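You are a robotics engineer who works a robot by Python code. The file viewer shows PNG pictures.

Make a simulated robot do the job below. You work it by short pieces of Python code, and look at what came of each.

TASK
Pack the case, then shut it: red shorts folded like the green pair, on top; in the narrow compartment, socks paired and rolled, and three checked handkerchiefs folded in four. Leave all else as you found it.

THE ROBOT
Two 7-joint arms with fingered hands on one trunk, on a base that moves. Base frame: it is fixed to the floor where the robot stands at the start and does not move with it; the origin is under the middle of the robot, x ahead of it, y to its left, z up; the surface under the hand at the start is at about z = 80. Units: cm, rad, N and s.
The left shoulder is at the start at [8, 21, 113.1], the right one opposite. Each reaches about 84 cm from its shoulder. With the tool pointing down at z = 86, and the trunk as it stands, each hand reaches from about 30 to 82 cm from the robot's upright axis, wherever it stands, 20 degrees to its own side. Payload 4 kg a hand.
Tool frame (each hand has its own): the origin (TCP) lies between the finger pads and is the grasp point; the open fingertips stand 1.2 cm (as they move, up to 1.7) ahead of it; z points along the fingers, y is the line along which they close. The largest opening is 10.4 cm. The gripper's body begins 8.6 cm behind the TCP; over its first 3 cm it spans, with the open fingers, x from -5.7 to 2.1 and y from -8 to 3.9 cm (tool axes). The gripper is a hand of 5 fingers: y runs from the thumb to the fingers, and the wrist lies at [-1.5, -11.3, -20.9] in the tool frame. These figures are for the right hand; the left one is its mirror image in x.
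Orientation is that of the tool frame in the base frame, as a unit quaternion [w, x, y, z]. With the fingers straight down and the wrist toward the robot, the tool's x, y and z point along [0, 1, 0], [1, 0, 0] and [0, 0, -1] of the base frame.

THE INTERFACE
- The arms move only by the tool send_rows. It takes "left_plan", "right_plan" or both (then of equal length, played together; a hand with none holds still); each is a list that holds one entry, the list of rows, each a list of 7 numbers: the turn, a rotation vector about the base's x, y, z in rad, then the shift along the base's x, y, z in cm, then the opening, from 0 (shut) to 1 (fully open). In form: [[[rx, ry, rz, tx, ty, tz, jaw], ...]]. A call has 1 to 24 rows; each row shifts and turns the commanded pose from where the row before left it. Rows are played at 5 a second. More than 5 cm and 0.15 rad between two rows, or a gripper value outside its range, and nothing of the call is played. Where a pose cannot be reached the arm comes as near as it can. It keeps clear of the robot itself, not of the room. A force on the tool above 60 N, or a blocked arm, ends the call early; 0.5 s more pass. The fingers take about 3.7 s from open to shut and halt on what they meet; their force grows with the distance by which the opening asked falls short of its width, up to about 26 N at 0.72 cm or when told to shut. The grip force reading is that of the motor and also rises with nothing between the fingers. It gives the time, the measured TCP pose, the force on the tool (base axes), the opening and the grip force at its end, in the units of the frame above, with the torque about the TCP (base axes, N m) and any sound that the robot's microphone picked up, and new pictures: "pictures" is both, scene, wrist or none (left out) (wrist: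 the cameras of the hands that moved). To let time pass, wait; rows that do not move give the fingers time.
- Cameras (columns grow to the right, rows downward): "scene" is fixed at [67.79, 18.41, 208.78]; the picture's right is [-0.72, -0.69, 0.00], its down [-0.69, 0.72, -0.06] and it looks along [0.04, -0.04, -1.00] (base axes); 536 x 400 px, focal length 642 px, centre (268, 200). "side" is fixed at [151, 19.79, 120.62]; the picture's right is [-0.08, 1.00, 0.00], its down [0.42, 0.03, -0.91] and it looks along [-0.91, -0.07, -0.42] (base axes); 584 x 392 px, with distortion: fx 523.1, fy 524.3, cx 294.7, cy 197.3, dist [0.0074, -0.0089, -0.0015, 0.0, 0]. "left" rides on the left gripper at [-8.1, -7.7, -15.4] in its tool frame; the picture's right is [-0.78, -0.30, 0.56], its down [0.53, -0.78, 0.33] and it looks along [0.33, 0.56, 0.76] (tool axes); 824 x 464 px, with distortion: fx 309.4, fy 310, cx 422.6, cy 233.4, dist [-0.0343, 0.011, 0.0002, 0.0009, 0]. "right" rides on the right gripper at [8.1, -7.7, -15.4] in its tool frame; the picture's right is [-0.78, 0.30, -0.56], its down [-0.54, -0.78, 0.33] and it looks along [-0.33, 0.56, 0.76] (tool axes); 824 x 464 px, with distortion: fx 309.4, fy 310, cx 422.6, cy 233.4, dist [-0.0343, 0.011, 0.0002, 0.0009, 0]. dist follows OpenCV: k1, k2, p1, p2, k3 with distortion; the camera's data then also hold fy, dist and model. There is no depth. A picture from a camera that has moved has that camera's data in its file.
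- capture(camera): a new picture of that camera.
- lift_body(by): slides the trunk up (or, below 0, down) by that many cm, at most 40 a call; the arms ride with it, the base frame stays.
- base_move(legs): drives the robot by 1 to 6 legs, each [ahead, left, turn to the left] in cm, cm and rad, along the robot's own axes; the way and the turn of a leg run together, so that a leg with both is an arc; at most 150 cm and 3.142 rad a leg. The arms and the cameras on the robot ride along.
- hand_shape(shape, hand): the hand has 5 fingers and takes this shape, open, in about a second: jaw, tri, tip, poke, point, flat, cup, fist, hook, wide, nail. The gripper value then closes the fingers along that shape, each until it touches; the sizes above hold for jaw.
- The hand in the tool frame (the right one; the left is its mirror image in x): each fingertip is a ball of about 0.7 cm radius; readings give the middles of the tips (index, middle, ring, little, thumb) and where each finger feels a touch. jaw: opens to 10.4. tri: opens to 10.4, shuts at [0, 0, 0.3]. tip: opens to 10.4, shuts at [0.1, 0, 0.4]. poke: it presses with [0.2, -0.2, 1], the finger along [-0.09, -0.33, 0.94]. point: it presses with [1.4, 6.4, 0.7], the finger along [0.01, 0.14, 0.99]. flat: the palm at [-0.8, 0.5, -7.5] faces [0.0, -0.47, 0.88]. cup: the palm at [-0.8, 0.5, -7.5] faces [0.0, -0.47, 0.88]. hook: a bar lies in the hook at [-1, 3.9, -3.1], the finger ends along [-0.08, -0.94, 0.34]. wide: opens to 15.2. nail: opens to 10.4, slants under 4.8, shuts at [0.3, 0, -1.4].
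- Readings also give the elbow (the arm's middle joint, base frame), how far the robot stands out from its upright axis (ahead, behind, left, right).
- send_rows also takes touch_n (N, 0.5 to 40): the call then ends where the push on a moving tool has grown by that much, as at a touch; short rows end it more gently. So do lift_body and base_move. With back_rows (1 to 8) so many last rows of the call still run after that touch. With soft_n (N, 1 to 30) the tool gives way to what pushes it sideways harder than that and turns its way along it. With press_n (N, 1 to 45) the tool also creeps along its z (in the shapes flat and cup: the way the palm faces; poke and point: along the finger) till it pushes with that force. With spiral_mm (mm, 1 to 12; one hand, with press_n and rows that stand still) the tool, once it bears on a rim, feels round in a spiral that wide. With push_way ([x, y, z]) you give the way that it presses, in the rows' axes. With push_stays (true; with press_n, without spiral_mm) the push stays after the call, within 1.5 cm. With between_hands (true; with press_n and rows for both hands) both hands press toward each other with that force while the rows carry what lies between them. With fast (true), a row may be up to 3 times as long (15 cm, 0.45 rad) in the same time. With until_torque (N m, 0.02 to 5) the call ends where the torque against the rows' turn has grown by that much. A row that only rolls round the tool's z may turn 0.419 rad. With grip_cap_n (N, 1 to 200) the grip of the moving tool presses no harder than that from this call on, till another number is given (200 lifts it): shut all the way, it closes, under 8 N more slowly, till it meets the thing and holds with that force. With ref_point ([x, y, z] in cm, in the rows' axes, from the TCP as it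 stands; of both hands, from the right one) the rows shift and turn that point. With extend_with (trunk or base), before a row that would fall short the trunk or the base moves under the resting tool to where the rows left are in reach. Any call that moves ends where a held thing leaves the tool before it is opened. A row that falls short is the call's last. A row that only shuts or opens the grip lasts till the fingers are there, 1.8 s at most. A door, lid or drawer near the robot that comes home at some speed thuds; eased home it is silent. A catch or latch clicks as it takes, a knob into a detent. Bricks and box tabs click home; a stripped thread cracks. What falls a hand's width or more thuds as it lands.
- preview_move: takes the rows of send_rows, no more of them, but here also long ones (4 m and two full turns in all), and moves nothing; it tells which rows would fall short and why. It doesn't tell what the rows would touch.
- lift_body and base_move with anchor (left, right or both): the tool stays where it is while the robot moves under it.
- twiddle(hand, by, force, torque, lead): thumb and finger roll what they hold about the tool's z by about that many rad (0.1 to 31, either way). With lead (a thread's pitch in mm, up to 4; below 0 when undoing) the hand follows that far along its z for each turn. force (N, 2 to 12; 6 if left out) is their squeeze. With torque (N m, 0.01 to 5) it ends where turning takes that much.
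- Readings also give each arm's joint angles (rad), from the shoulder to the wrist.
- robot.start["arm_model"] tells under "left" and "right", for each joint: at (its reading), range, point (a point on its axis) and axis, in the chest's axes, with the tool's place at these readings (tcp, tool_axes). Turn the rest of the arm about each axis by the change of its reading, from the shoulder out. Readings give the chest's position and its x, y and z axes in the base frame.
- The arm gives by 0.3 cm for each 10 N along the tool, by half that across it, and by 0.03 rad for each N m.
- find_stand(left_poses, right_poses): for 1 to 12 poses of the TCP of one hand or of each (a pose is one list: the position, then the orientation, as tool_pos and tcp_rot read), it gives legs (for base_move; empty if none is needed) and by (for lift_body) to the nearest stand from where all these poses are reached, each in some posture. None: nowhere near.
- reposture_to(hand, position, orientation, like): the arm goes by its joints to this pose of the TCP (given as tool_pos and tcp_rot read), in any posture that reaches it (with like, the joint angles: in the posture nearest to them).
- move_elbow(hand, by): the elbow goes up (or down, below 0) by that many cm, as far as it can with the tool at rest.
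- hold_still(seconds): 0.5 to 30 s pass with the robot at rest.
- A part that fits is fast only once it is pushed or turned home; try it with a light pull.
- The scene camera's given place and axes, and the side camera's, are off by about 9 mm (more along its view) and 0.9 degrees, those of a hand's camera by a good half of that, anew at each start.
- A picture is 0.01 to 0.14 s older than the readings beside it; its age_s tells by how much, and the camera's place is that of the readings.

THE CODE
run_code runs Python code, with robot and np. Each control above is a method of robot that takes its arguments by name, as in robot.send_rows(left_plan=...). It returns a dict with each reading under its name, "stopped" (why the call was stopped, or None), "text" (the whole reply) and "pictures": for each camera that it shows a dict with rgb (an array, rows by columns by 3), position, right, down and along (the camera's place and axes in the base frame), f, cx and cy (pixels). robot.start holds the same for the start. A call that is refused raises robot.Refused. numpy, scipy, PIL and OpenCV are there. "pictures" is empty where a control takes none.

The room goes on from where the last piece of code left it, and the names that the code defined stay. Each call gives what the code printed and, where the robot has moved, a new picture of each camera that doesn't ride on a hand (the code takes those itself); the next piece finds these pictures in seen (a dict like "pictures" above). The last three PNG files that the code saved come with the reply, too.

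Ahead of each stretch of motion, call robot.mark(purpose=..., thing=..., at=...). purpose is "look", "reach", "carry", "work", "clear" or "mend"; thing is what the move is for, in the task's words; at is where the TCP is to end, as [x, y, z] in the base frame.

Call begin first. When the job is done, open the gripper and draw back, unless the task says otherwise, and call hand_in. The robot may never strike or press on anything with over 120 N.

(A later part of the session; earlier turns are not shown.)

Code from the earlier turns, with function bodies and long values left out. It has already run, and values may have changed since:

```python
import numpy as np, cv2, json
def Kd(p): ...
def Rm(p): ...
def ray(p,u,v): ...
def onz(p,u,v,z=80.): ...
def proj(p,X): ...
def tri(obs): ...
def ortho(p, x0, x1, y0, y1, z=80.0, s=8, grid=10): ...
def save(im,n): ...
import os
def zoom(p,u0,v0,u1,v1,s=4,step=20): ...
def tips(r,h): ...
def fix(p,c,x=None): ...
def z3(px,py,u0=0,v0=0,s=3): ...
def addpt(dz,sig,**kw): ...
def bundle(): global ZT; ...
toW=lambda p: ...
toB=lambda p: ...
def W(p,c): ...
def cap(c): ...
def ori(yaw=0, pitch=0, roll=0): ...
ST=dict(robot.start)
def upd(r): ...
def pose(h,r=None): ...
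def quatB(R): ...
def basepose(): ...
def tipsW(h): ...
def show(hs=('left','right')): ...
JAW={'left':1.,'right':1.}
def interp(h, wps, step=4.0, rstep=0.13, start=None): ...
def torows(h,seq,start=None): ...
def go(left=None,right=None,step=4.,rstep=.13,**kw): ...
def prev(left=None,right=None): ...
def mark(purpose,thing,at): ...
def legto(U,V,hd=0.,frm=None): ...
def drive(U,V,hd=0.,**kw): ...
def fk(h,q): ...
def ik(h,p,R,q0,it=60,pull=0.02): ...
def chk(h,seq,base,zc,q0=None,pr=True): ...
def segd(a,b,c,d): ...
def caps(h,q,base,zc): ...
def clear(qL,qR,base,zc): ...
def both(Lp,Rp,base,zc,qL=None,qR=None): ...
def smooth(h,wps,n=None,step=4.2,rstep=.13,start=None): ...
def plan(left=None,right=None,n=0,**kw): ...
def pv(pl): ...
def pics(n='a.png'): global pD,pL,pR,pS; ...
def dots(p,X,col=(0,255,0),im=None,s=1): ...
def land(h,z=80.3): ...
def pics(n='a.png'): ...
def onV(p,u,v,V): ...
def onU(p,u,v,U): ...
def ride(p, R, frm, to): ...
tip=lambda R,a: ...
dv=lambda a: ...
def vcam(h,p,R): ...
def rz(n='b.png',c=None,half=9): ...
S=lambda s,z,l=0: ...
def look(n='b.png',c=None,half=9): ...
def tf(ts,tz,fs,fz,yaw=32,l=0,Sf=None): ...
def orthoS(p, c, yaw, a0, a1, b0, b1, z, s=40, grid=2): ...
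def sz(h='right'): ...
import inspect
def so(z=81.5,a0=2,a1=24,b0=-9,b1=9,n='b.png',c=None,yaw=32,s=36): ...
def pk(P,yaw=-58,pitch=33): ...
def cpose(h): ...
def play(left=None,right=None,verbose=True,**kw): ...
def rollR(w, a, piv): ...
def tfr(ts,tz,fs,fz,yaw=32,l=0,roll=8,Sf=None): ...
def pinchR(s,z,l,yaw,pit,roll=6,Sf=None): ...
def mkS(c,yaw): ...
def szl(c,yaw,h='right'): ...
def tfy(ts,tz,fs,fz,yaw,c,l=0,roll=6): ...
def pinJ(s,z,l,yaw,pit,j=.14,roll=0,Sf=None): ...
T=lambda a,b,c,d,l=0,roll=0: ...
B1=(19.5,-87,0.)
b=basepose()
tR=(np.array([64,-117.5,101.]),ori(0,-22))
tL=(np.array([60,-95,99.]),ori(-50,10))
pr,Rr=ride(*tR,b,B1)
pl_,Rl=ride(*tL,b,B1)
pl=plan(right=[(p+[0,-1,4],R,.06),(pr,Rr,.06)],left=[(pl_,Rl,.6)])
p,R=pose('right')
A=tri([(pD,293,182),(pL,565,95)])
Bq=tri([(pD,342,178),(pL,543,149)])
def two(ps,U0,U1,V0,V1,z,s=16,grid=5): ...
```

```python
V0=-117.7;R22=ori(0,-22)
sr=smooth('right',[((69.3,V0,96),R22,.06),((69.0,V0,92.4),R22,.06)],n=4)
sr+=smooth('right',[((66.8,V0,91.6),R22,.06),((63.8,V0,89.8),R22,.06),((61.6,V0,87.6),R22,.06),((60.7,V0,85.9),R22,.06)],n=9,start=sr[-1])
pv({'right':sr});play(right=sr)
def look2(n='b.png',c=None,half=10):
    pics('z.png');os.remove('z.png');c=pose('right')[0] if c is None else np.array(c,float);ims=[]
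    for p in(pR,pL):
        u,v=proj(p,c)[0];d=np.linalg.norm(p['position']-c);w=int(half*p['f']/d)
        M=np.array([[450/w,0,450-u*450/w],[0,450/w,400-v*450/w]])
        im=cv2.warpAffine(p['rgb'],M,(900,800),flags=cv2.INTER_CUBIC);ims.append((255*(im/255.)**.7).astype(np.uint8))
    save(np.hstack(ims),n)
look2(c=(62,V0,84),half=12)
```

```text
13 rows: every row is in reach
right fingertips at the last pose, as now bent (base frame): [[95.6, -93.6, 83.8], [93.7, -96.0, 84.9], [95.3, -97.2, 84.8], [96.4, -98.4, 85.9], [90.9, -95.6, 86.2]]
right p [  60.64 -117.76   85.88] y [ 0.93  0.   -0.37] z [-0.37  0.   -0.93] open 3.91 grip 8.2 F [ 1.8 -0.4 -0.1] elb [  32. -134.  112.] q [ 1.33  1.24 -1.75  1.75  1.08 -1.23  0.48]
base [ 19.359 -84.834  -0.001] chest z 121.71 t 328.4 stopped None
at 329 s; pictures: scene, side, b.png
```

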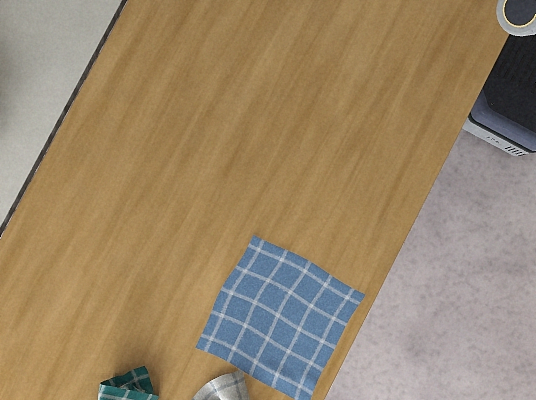

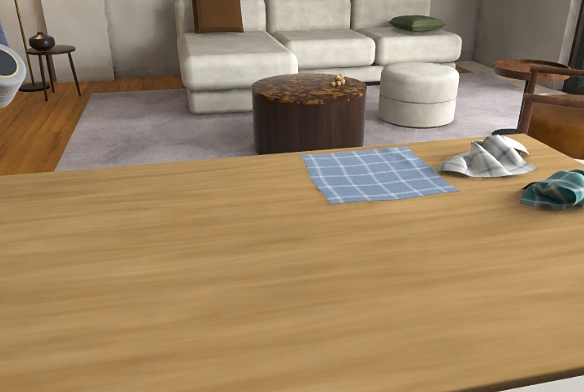

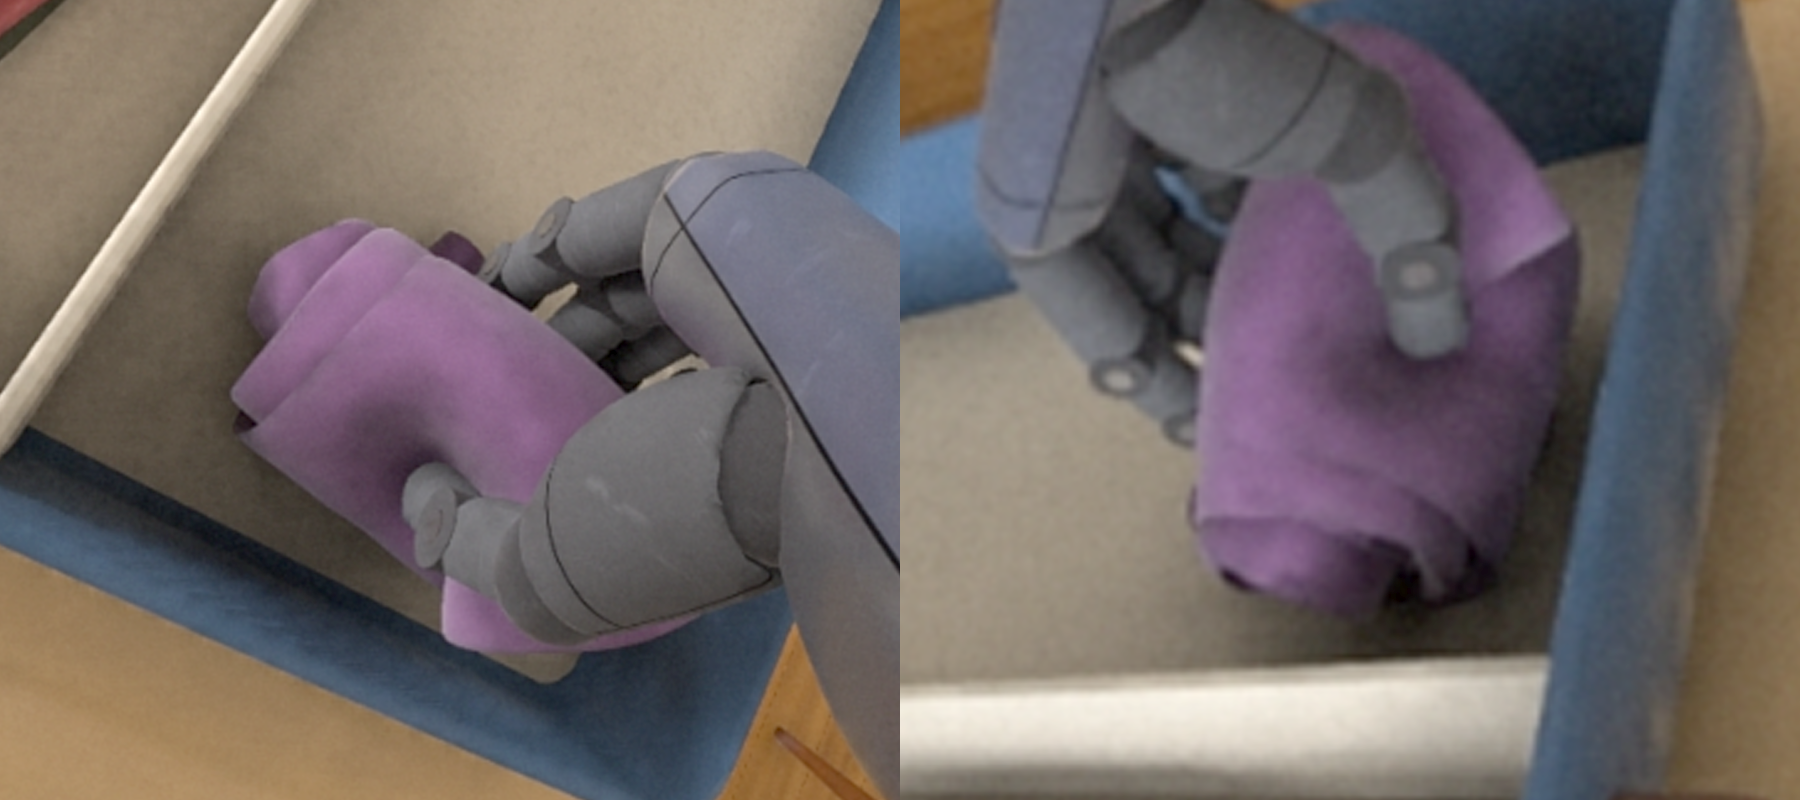

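```python
sr=smooth('right',[((62.3,V0,85.3),ori(0,-42),.06)],n=5)
play(right=sr);t=tipsW('right');print(t.round(1))
cE=t[4].copy();cE[2]=0;zt=t[4][2]
T=lambda a,b,c,d:tfy(a,b,c,d,0,cE,0,0)
mark('clear','socks',[66,V0,90])
sr=interp('right',[(*T(0.5,zt,4.0,83.2),3),(*T(1.6,zt-.4,6.6,83.0),3),(*T(2.6,zt-1.0,8.8,83.4),3)])
play(right=sr);print(tipsW('right').round(1));look2(c=(64,V0,84),half=12)
```

```text
right p [  62.27 -117.74   85.29] y [ 0.74  0.   -0.67] z [-0.67 -0.   -0.74] open 3.89 grip 8.2 F [ 0.2  0.8 -1.2] elb [  41. -131.  113.] q [ 1.01  1.29 -1.7   1.34  1.35 -1.47  0.36]
base [ 19.359 -84.834  -0.001] chest z 121.64 t 330.0 stopped None
[[  65.3 -117.1   81.9]
 [  63.3 -118.8   83.9]
 [  64.5 -120.4   83.4]
 [  65.4 -121.9   84. ]
 [  61.4 -117.7   85.9]]
right p [  67.2  -117.67   84.56] y [ 0.98 -0.   -0.22] z [-0.22  0.   -0.98] open 4.9 grip 0.1 F [-0.5 -0.3 -1.7] elb [  34. -133.  110.] q [ 1.24  1.19 -1.73  1.62  0.98 -1.06  0.49]
base [ 19.359 -84.834  -0.001] chest z 121.64 t 332.2 stopped None
[[  70.2 -117.1   83.5]
 [  70.3 -118.7   83.5]
 [  70.3 -120.4   83.9]
 [  70.8 -121.8   85. ]
 [  64.  -117.6   85. ]]
at 333 s; pictures: scene, side, b.png
```

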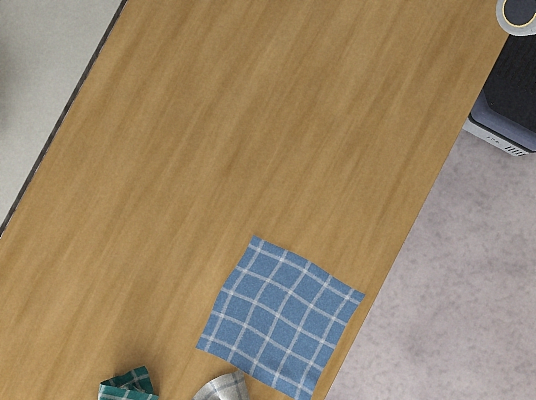

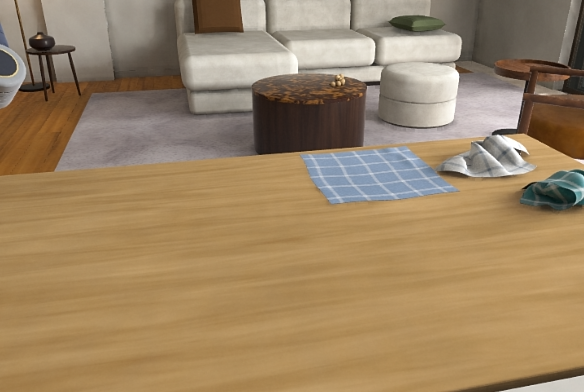

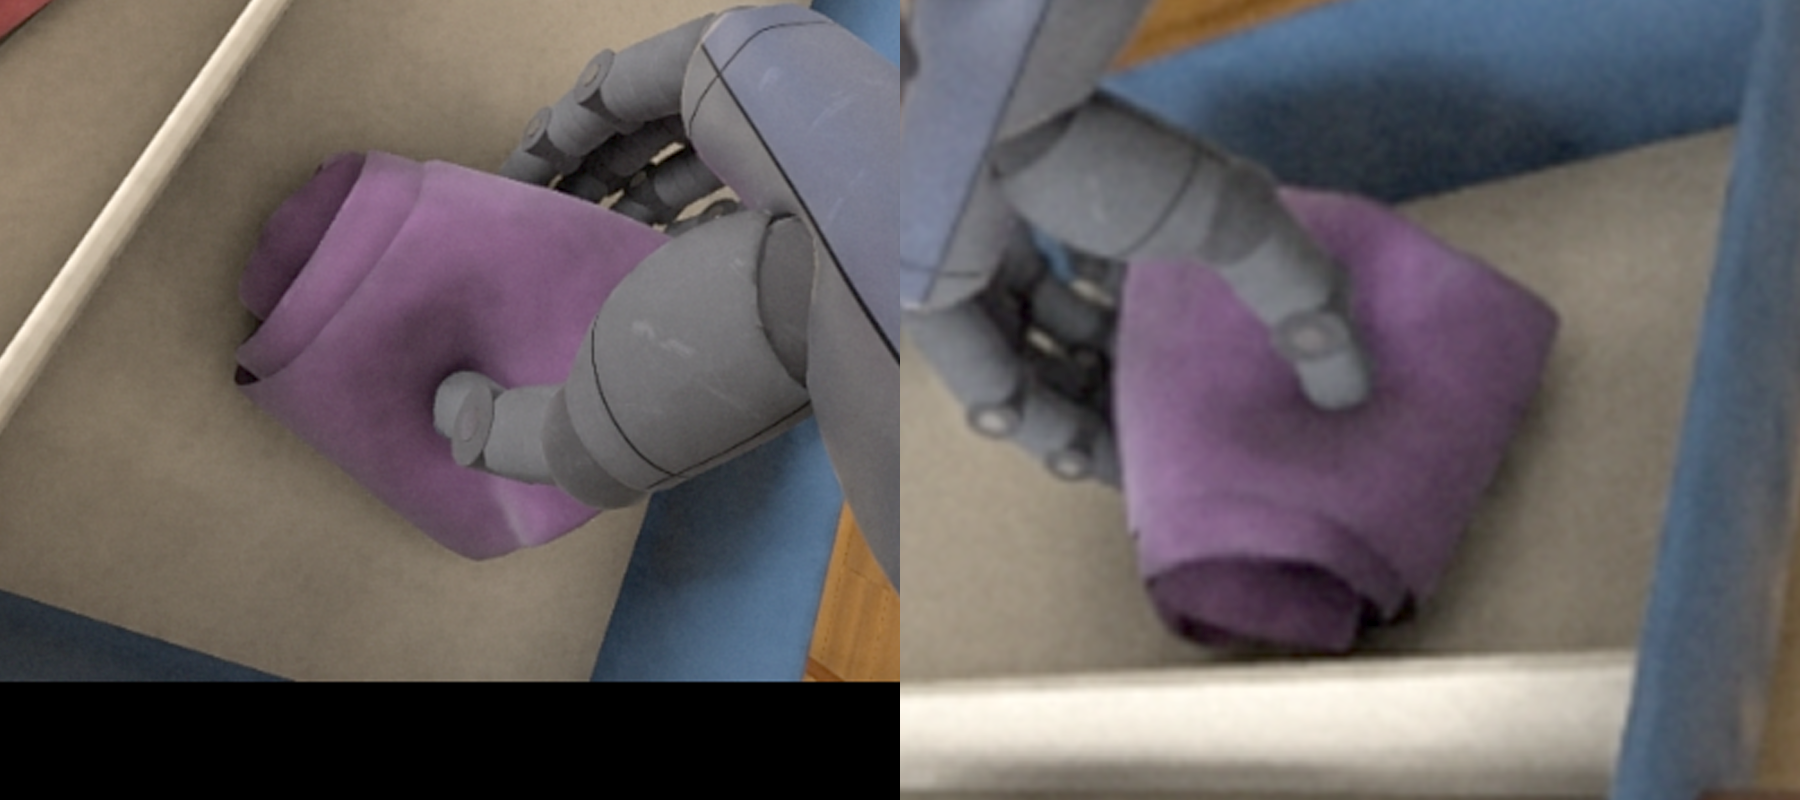

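```python
sr=smooth('right',[T(2.6,87.2,10.3,85.2),(np.array([66,-116,99.]),ori(0,-5),.65)],n=7)
play(right=sr);look2(c=(65,V0,83),half=12)
save(two([pR,pL],52,80,-131,-105,83,28,2),'c.png')
```

```text
right p [  65.94 -116.04   98.93] y [ 1.    0.   -0.09] z [-0.09  0.   -1.  ] open 6.65 grip 0.1 F [ 1.2  0.8 -1.5] elb [  32. -135.  116.] q [ 1.32  1.4  -1.49  1.91  1.13 -1.23  0.6 ]
base [ 19.359 -84.834  -0.001] chest z 121.83 t 334.4 stopped None
at 334 s; pictures: scene, side, b.png, c.png
```

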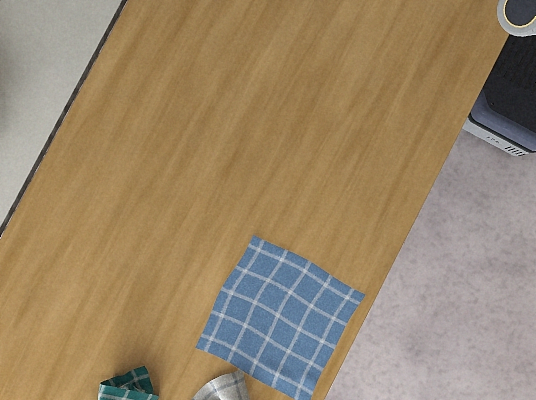

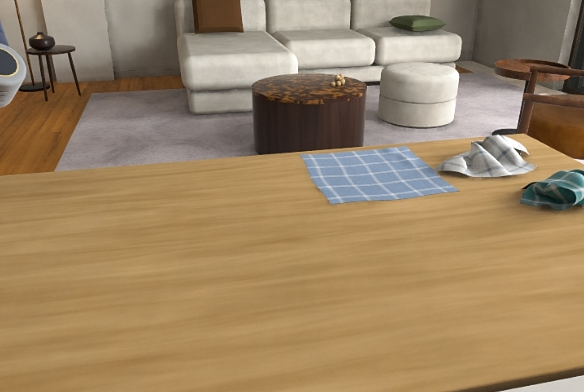

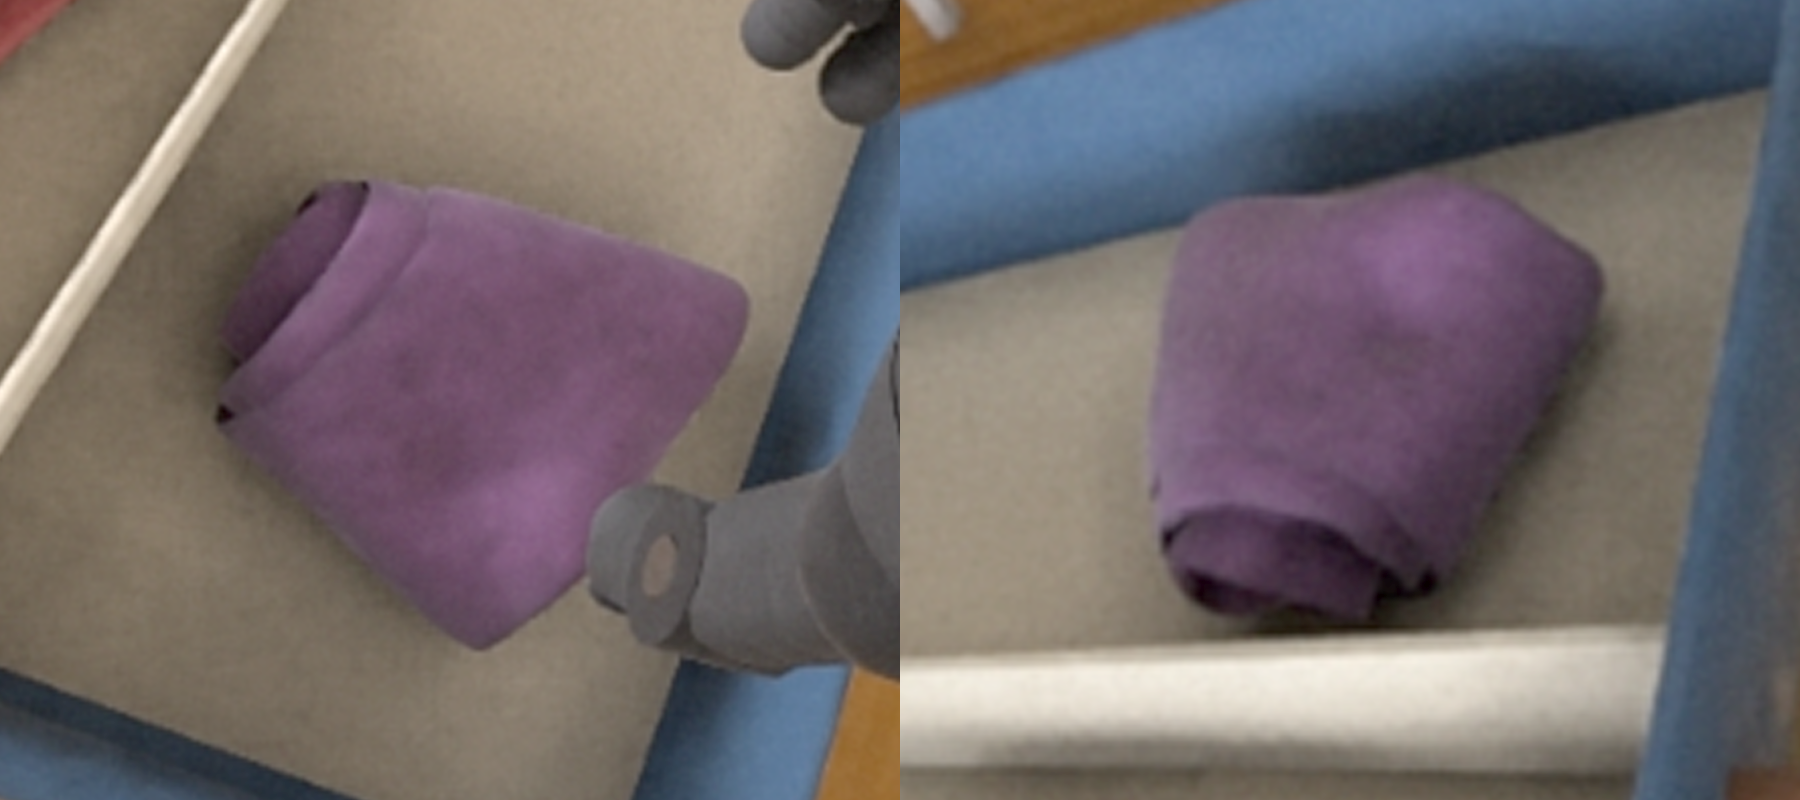

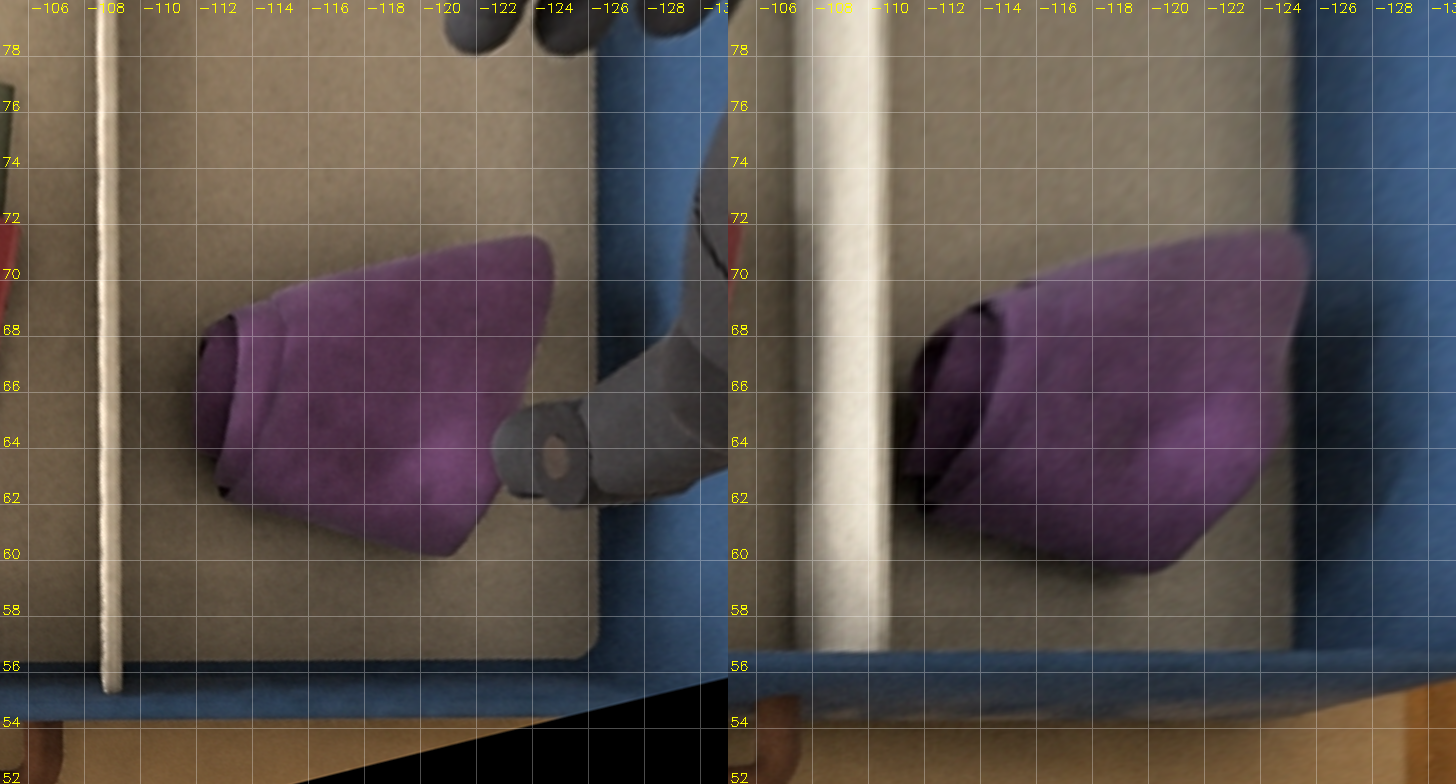

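```python
cF=np.array([60.,-119.6,0]);T=lambda a,b,c,d:tfy(a,b,c,d,9,cF,0,0)
mark('work','socks',[63.2,-119,83])
sr=smooth('right',[T(1.3,88.5,12.4,85.5),T(1.3,87,12.3,82.7)],n=6)
sr+=interp('right',[(*T(-.4,85.8,10.9,82.4),2),(*T(-.8,83.3,10.2,82.4),3),(*T(.8,83.2,5.4,82.3),9)],start=sr[-1])
pv({'right':sr});play(right=sr);print(tipsW('right').round(1));look2(c=(64,V0,84),half=12)
```

```text
20 rows: every row is in reach
right fingertips at the last pose, as now bent (base frame): [[98.1, -93.6, 82.0], [98.7, -95.2, 82.1], [99.6, -96.6, 82.4], [100.5, -97.9, 83.6], [91.0, -97.7, 83.5]]
right p [  63.14 -119.08   83.13] y [ 0.97  0.16 -0.16] z [-0.16 -0.03 -0.99] open 3.53 grip 4.2 F [2.5 0.3 0.1] elb [  28. -134.  109.] q [ 1.46  1.15 -1.83  1.72  1.   -0.93  0.23]
base [ 19.359 -84.834  -0.001] chest z 121.65 t 338.8 stopped None
[[  65.3 -118.1   82.5]
 [  65.5 -119.8   82.3]
 [  65.9 -121.5   82.7]
 [  66.6 -122.8   83.9]
 [  60.5 -119.5   83.3]]
at 340 s; pictures: scene, side, b.png
```

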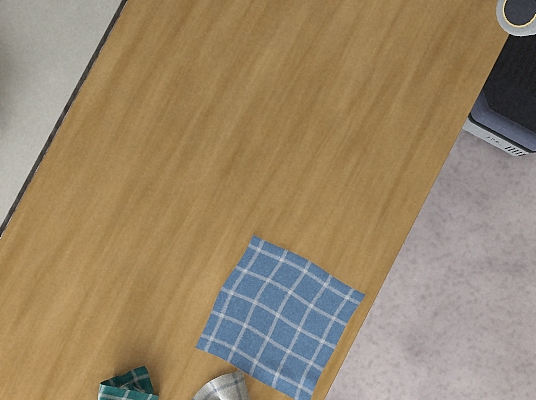

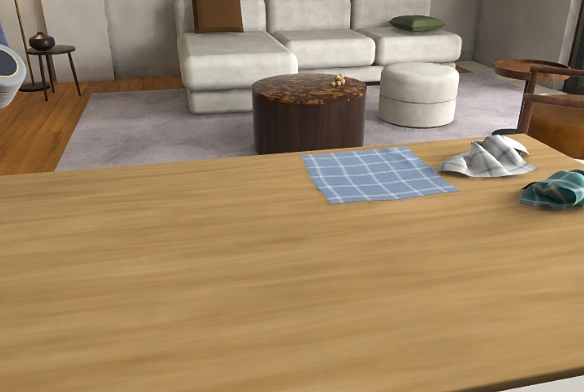

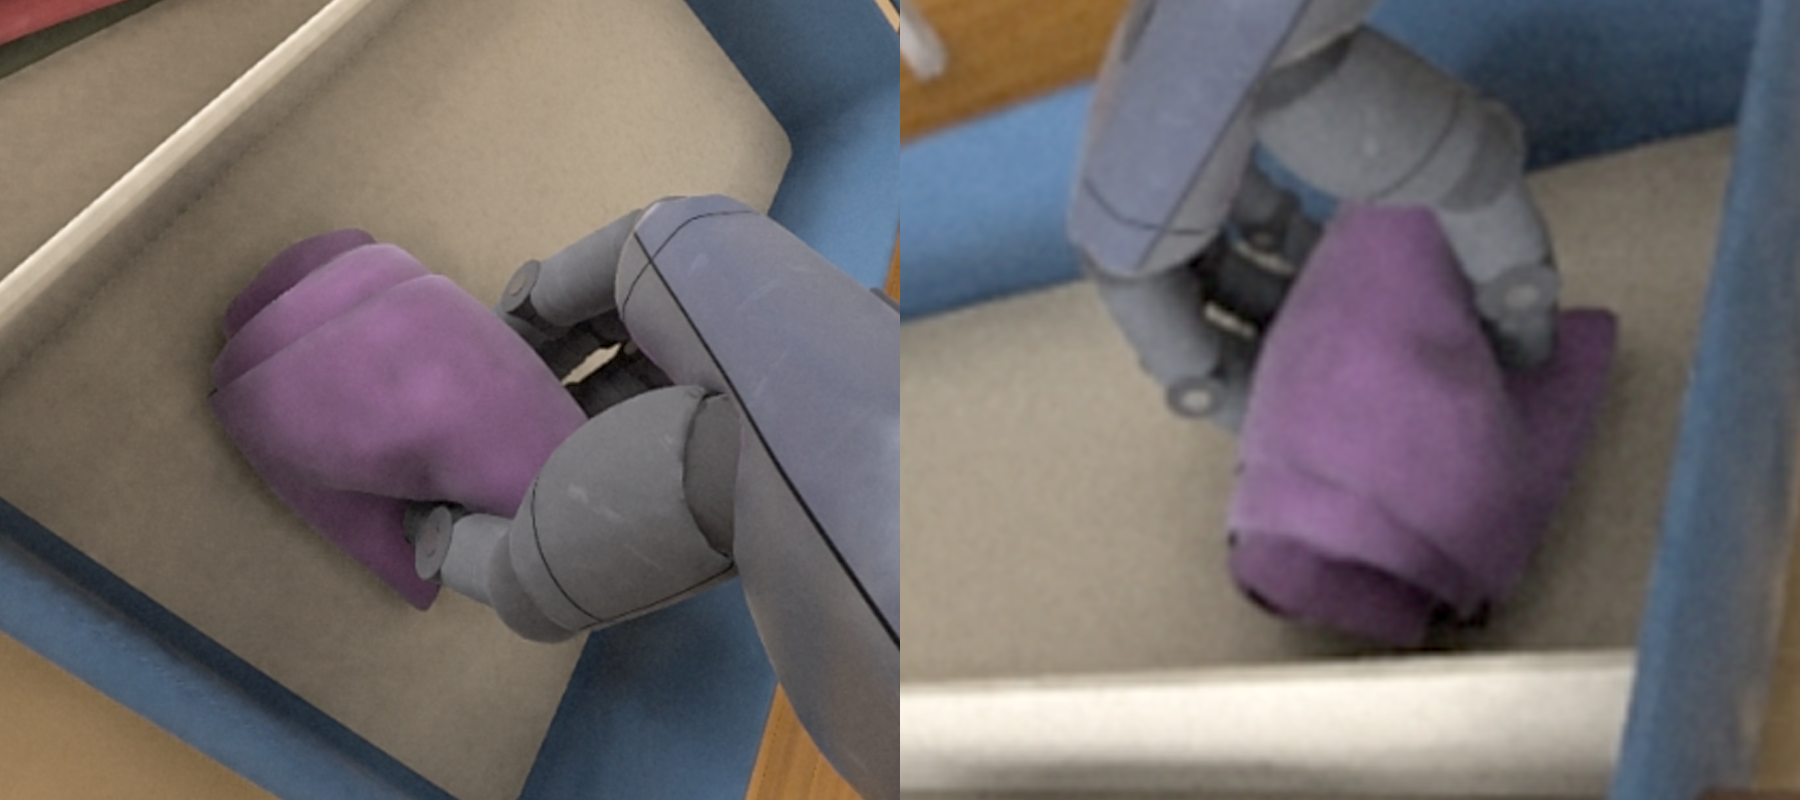

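```python
show()
mark('clear','socks',[63,-116,99])
sr=interp('right',[(*T(-.2,83.8,8.4,82.8),4)])
sr+=smooth('right',[T(-.8,88,9.2,87.2),(np.array([63,-115,99.]),ori(3,0),.7)],n=6,start=sr[-1])
play(right=sr);look2(c=(64,V0,83),half=12)
save(two([pR,pL],52,80,-131,-105,83,28,2),'c.png')
```

```text
left p [ 59.53 -93.34  98.97] y [ 0.62 -0.76  0.17] z [ 0.11 -0.13 -0.99] open 6.31 grip 0.1 F [0.6 0.3 1. ] elb [ 47. -57. 100.] q [ 0.27  0.79 -1.15  1.99  0.56 -1.4   0.39]
right p [  63.14 -119.08   83.13] y [ 0.97  0.16 -0.16] z [-0.16 -0.03 -0.99] open 3.53 grip 4.2 F [2.5 0.3 0.1] elb [  28. -134.  109.] q [ 1.46  1.15 -1.83  1.72  1.   -0.93  0.23]
base [ 19.359 -84.834  -0.001] chest z 121.65 t 338.8 stopped None
right p [  62.99 -114.94   98.99] y [ 1.    0.05 -0.  ] z [-0. -0. -1.] open 7.44 grip 0.0 F [ 0.2  1.  -1.7] elb [  28. -135.  115.] q [ 1.46  1.35 -1.51  2.09  1.06 -1.18  0.6 ]
base [ 19.359 -84.834  -0.001] chest z 121.64 t 342.1 stopped None
at 342 s; pictures: scene, side, b.png, c.png
```

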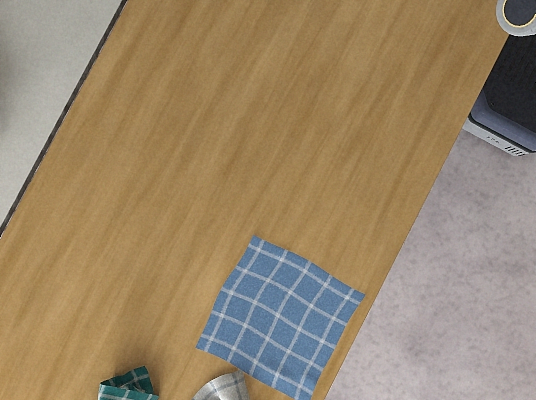

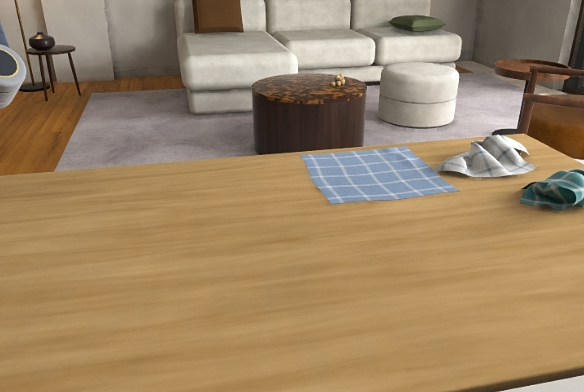

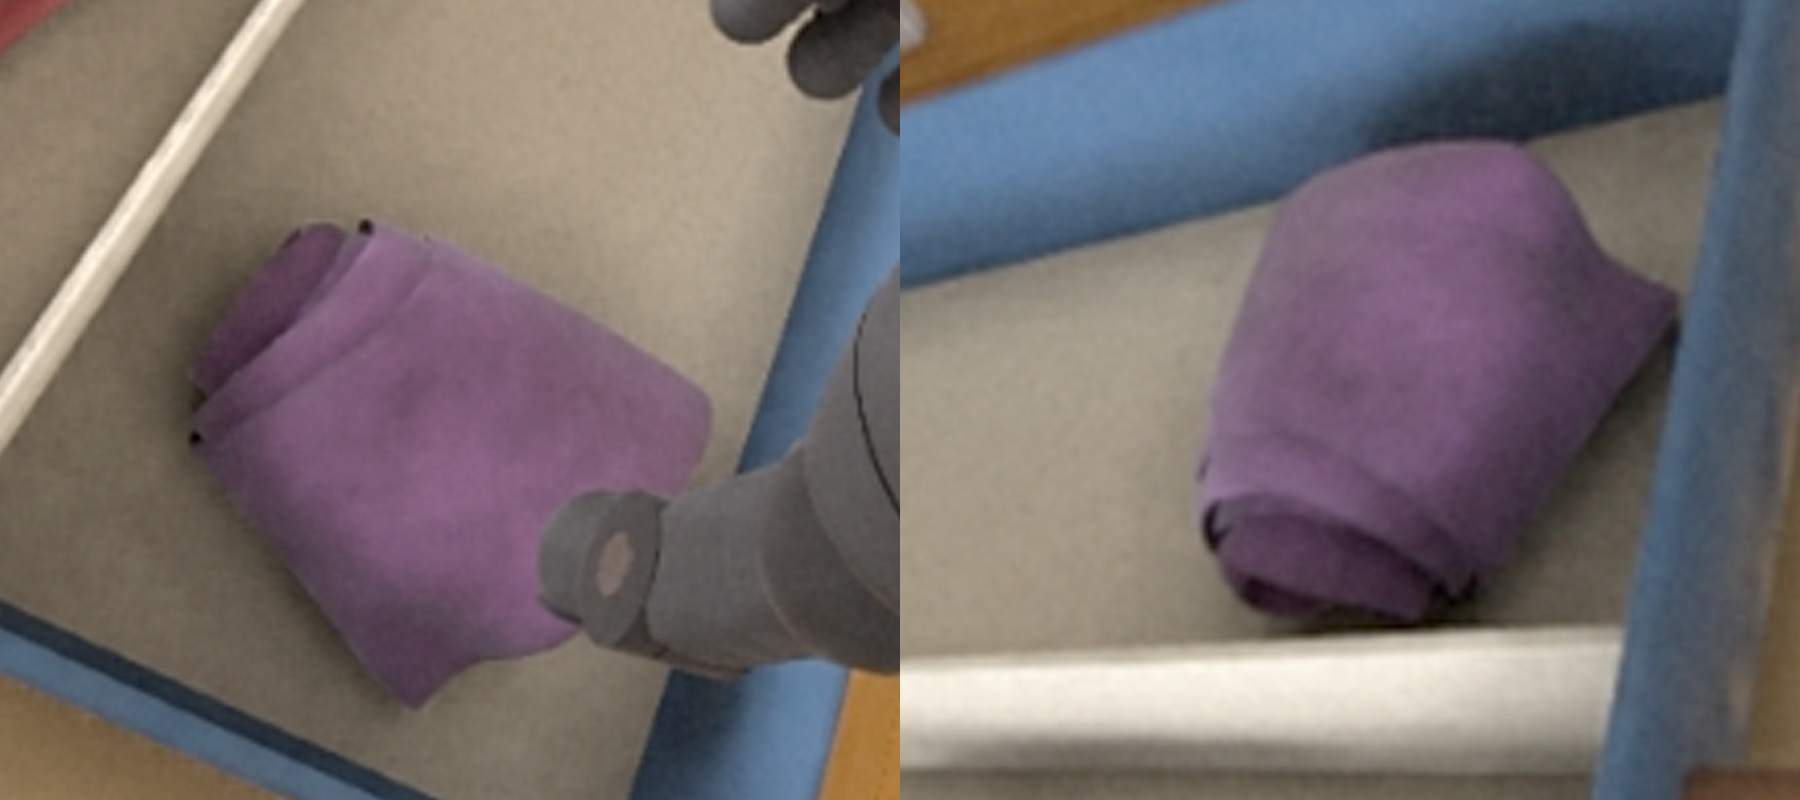

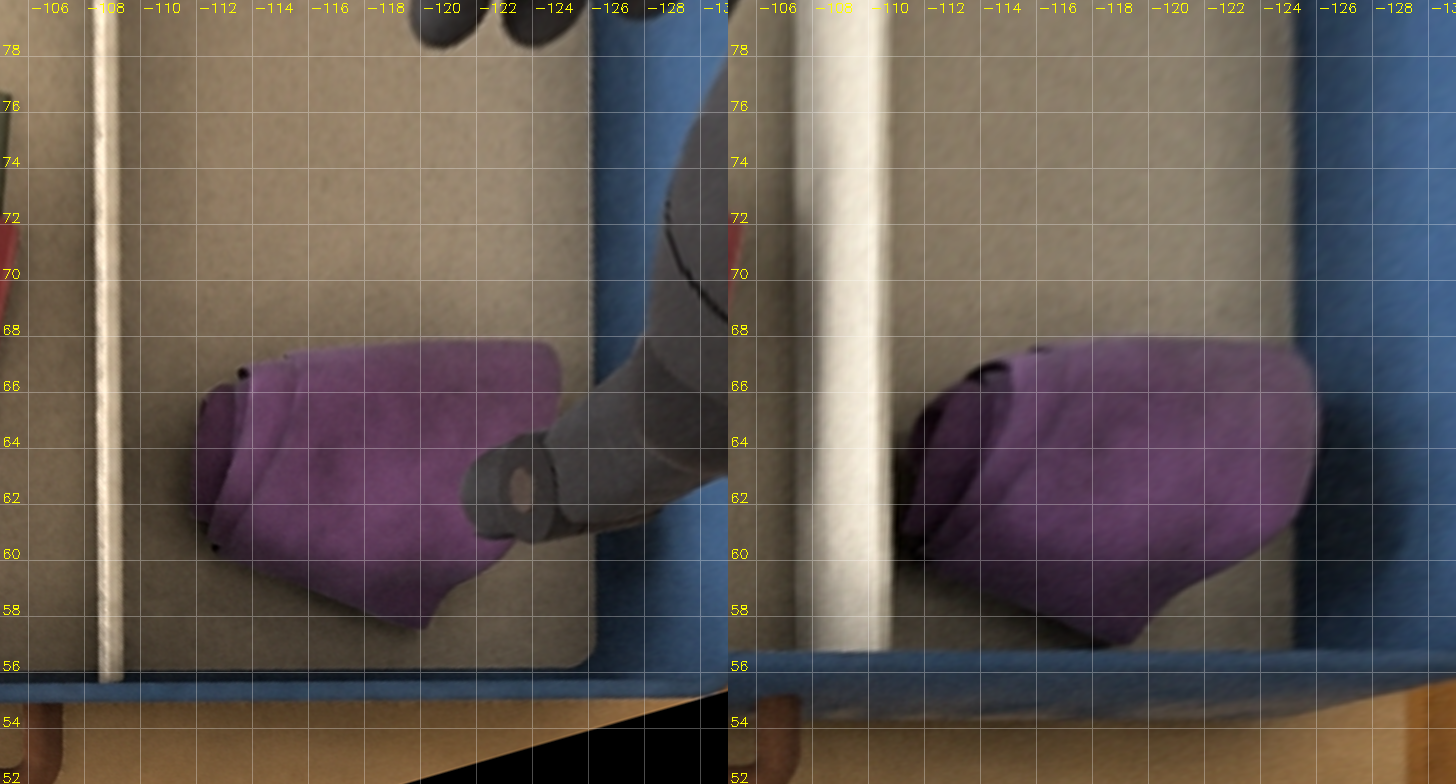

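```python
pics('z.png');os.remove('z.png')
save(np.hstack([ortho(pS,40,90,-8,55,80.1,14,5),ortho(pD,40,90,-8,55,80.1,14,5)]),'c.png')
def hp(h,P,yaw=0,pit=0,roll=10,j=0.):
    # pose whose pinch point (tips' middle) is P; roll>0 leans the hand's top outward
    R=ori(yaw,pit);P=np.array(P,float);return rollR((P-.33*R.as_matrix()[:,2],R,j),roll if h=='right' else -roll,P)
for bU in (13,17,20):
  for zc in (114,121.6):
    B=(bU,12.3,0.)
    print(bU,zc,[both(hp('left',(u,22,z),0,pt)[:2],hp('right',(u,2.6,z),0,pt)[:2],B,zc,qL=[-1.2,1.1,-1.3,1.7,1,-1.2,.4] if 0 else None)[0].tolist() for u,z,pt in[(59,81,0),(59,92,-10),(68.5,82.3,-42)]])
```

```text
13 114 [[0.0, 0.56, 85.54, 0.0, 0.6, 94.84, 3.91], [0.0, 0.6, 108.55, 0.0, 0.65, 110.37, 4.29], [0.0, 0.44, 104.55, 0.0, 0.49, 106.25, 4.3]]
13 121.6 [[0.0, 0.75, 91.22, 0.0, 0.75, 96.39, 3.91], [0.0, 0.54, 104.53, 0.0, 0.68, 110.81, 4.29], [0.0, 0.54, 107.63, 0.0, 0.56, 109.64, 4.3]]
17 114 [[0.0, 0.47, 83.7, 0.0, 0.47, 94.66, 3.91], [0.0, 0.5, 109.87, 0.0, 0.5, 111.2, 4.29], [0.0, 0.47, 104.81, 0.0, 0.52, 106.21, 4.3]]
17 121.6 [[0.0, 0.62, 97.43, 0.0, 0.6, 98.71, 3.91], [0.0, 0.51, 104.23, 0.0, 0.54, 111.17, 4.29], [0.0, 0.53, 106.73, 0.0, 0.6, 108.92, 4.3]]
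20 114 [[0.0, 0.38, 88.89, 0.0, 0.38, 95.25, 3.91], [0.0, 0.4, 110.95, 0.0, 0.4, 111.86, 4.29], [0.0, 0.5, 105.06, 0.0, 0.54, 106.27, 4.3]]
20 121.6 [[0.0, 0.45, 100.89, 0.0, 0.45, 101.14, 3.91], [0.0, 0.43, 103.7, 0.0, 0.43, 111.48, 4.29], [0.0, 0.54, 106.4, 0.0, 0.61, 108.58, 4.3]]
at 342 s; pictures: c.png
```

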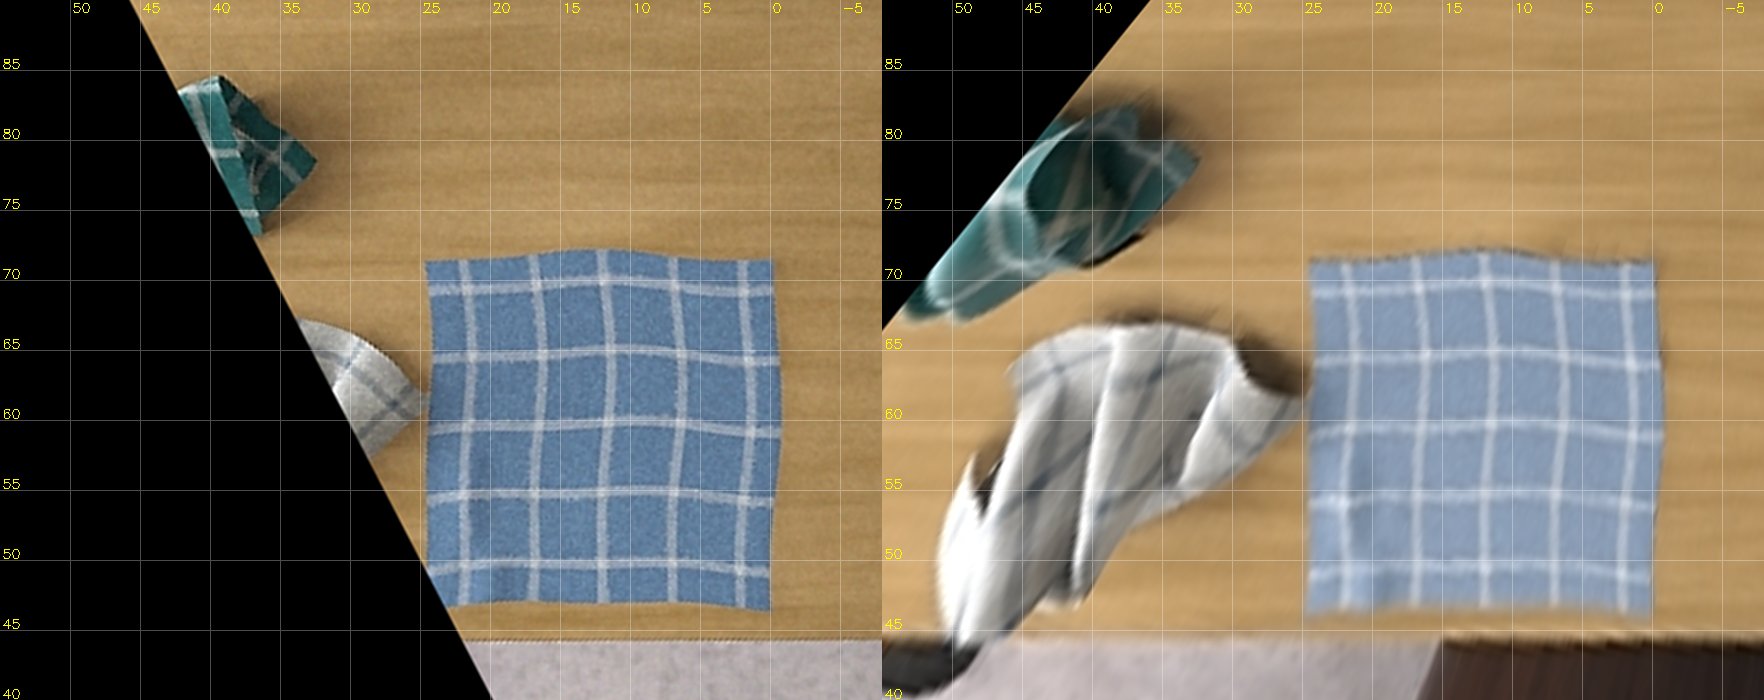

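```python
B2=(17,11.7,0.);b=basepose()
J7=(7-1.45)/10.4
PL=np.array([59.1,21.2]);PR=np.array([59.05,2.2])
hl=hp('left',(*PL,95),j=J7);hr=hp('right',(*PR,95),j=J7)
mark('reach','blue checked handkerchief',[59,2.2,81.2])
pl=plan(left=[(*ride(*hl[:2],b,B2),J7)],right=[(*ride(*hr[:2],b,B2),J7)])
pv(pl);play(**pl)
drive(*B2)
pl=plan(left=[hp('left',(*PL,84),j=J7)],right=[hp('right',(*PR,84),j=J7)])
pv(pl);play(**pl)
pics('a.png')
save(np.hstack([ortho(p,42,76,-5,30,80.1,20,5) for p in(pL,pR)]),'c.png')
```

```text
7 rows: every row is in reach
left fingertips at the last pose, as now bent (base frame): [[84.3, -54.0, 95.0], [83.8, -52.4, 94.8], [83.4, -50.8, 94.9], [83.1, -49.1, 95.9], [76.8, -55.6, 95.0]]
right fingertips at the last pose, as now bent (base frame): [[90.0, -70.9, 95.0], [90.5, -72.5, 94.8], [91.0, -74.2, 94.9], [91.7, -75.8, 95.9], [81.9, -74.0, 95.0]]
left p [ 61.37 -75.26  95.42] y [1.   0.   0.01] z [ 0.01 -0.18 -0.98] open 5.54 grip 0.0 F [0.6 0.6 0.3] elb [ 36. -54.  94.] q [ 0.73  0.45 -1.14  2.2   0.23 -1.7   0.7 ]
right p [ 61.43 -94.48  95.4 ] y [ 1. -0.  0.] z [ 0.    0.17 -0.99] open 5.64 grip 0.1 F [ 1.4  1.3 -2.6] elb [  43. -128.  109.] q [ 0.86  1.14 -1.63  2.18  0.6  -1.42  1.33]
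base [ 19.359 -84.834  -0.001] chest z 121.64 t 344.2 stopped None
left p [58.32 23.85 95.39] y [1.   0.02 0.  ] z [ 0.01 -0.17 -0.98] open 5.54 grip 0.1 F [-0.2  1.3 -0.5] elb [32. 44. 94.] q [ 0.72  0.46 -1.14  2.19  0.23 -1.71  0.7 ]
right p [58.78  4.69 95.33] y [1.   0.02 0.  ] z [-0.    0.17 -0.99] open 5.64 grip 0.2 F [1.1 1.5 0.7] elb [ 41. -29. 109.] q [ 0.87  1.14 -1.64  2.18  0.6  -1.42  1.33]
base [16.381 13.402  0.017] chest z 121.64 t 349.4 stopped None
3 rows: every row is in reach
left fingertips at the last pose, as now bent (base frame): [[54.0, 37.8, 84.0], [53.5, 39.4, 83.7], [53.1, 41.0, 83.8], [52.8, 42.6, 84.8], [47.0, 36.3, 84.0]]
right fingertips at the last pose, as now bent (base frame): [[59.1, 20.7, 84.0], [59.6, 19.1, 83.7], [60.0, 17.5, 83.8], [60.7, 15.9, 84.8], [52.4, 18.1, 84.0]]
left p [59.03 21.23 84.32] y [1. 0. 0.] z [ 0.   -0.17 -0.99] open 5.57 grip 0.0 F [-0.5 -0.   1.2] elb [21. 33. 91.] q [ 1.04 -0.07 -1.35  1.96 -0.1  -1.28  0.32]
right p [59.03  2.15 84.32] y [1.   0.01 0.  ] z [-0.    0.17 -0.99] open 5.62 grip 0.1 F [ 0.2 -0.6 -1.5] elb [ 36. -31. 105.] q [ 1.07  0.98 -2.    2.01  0.3  -1.1   1.33]
base [16.381 13.402  0.017] chest z 121.68 t 351.2 stopped None
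at 351 s; pictures: scene, side, a.png, c.png
```

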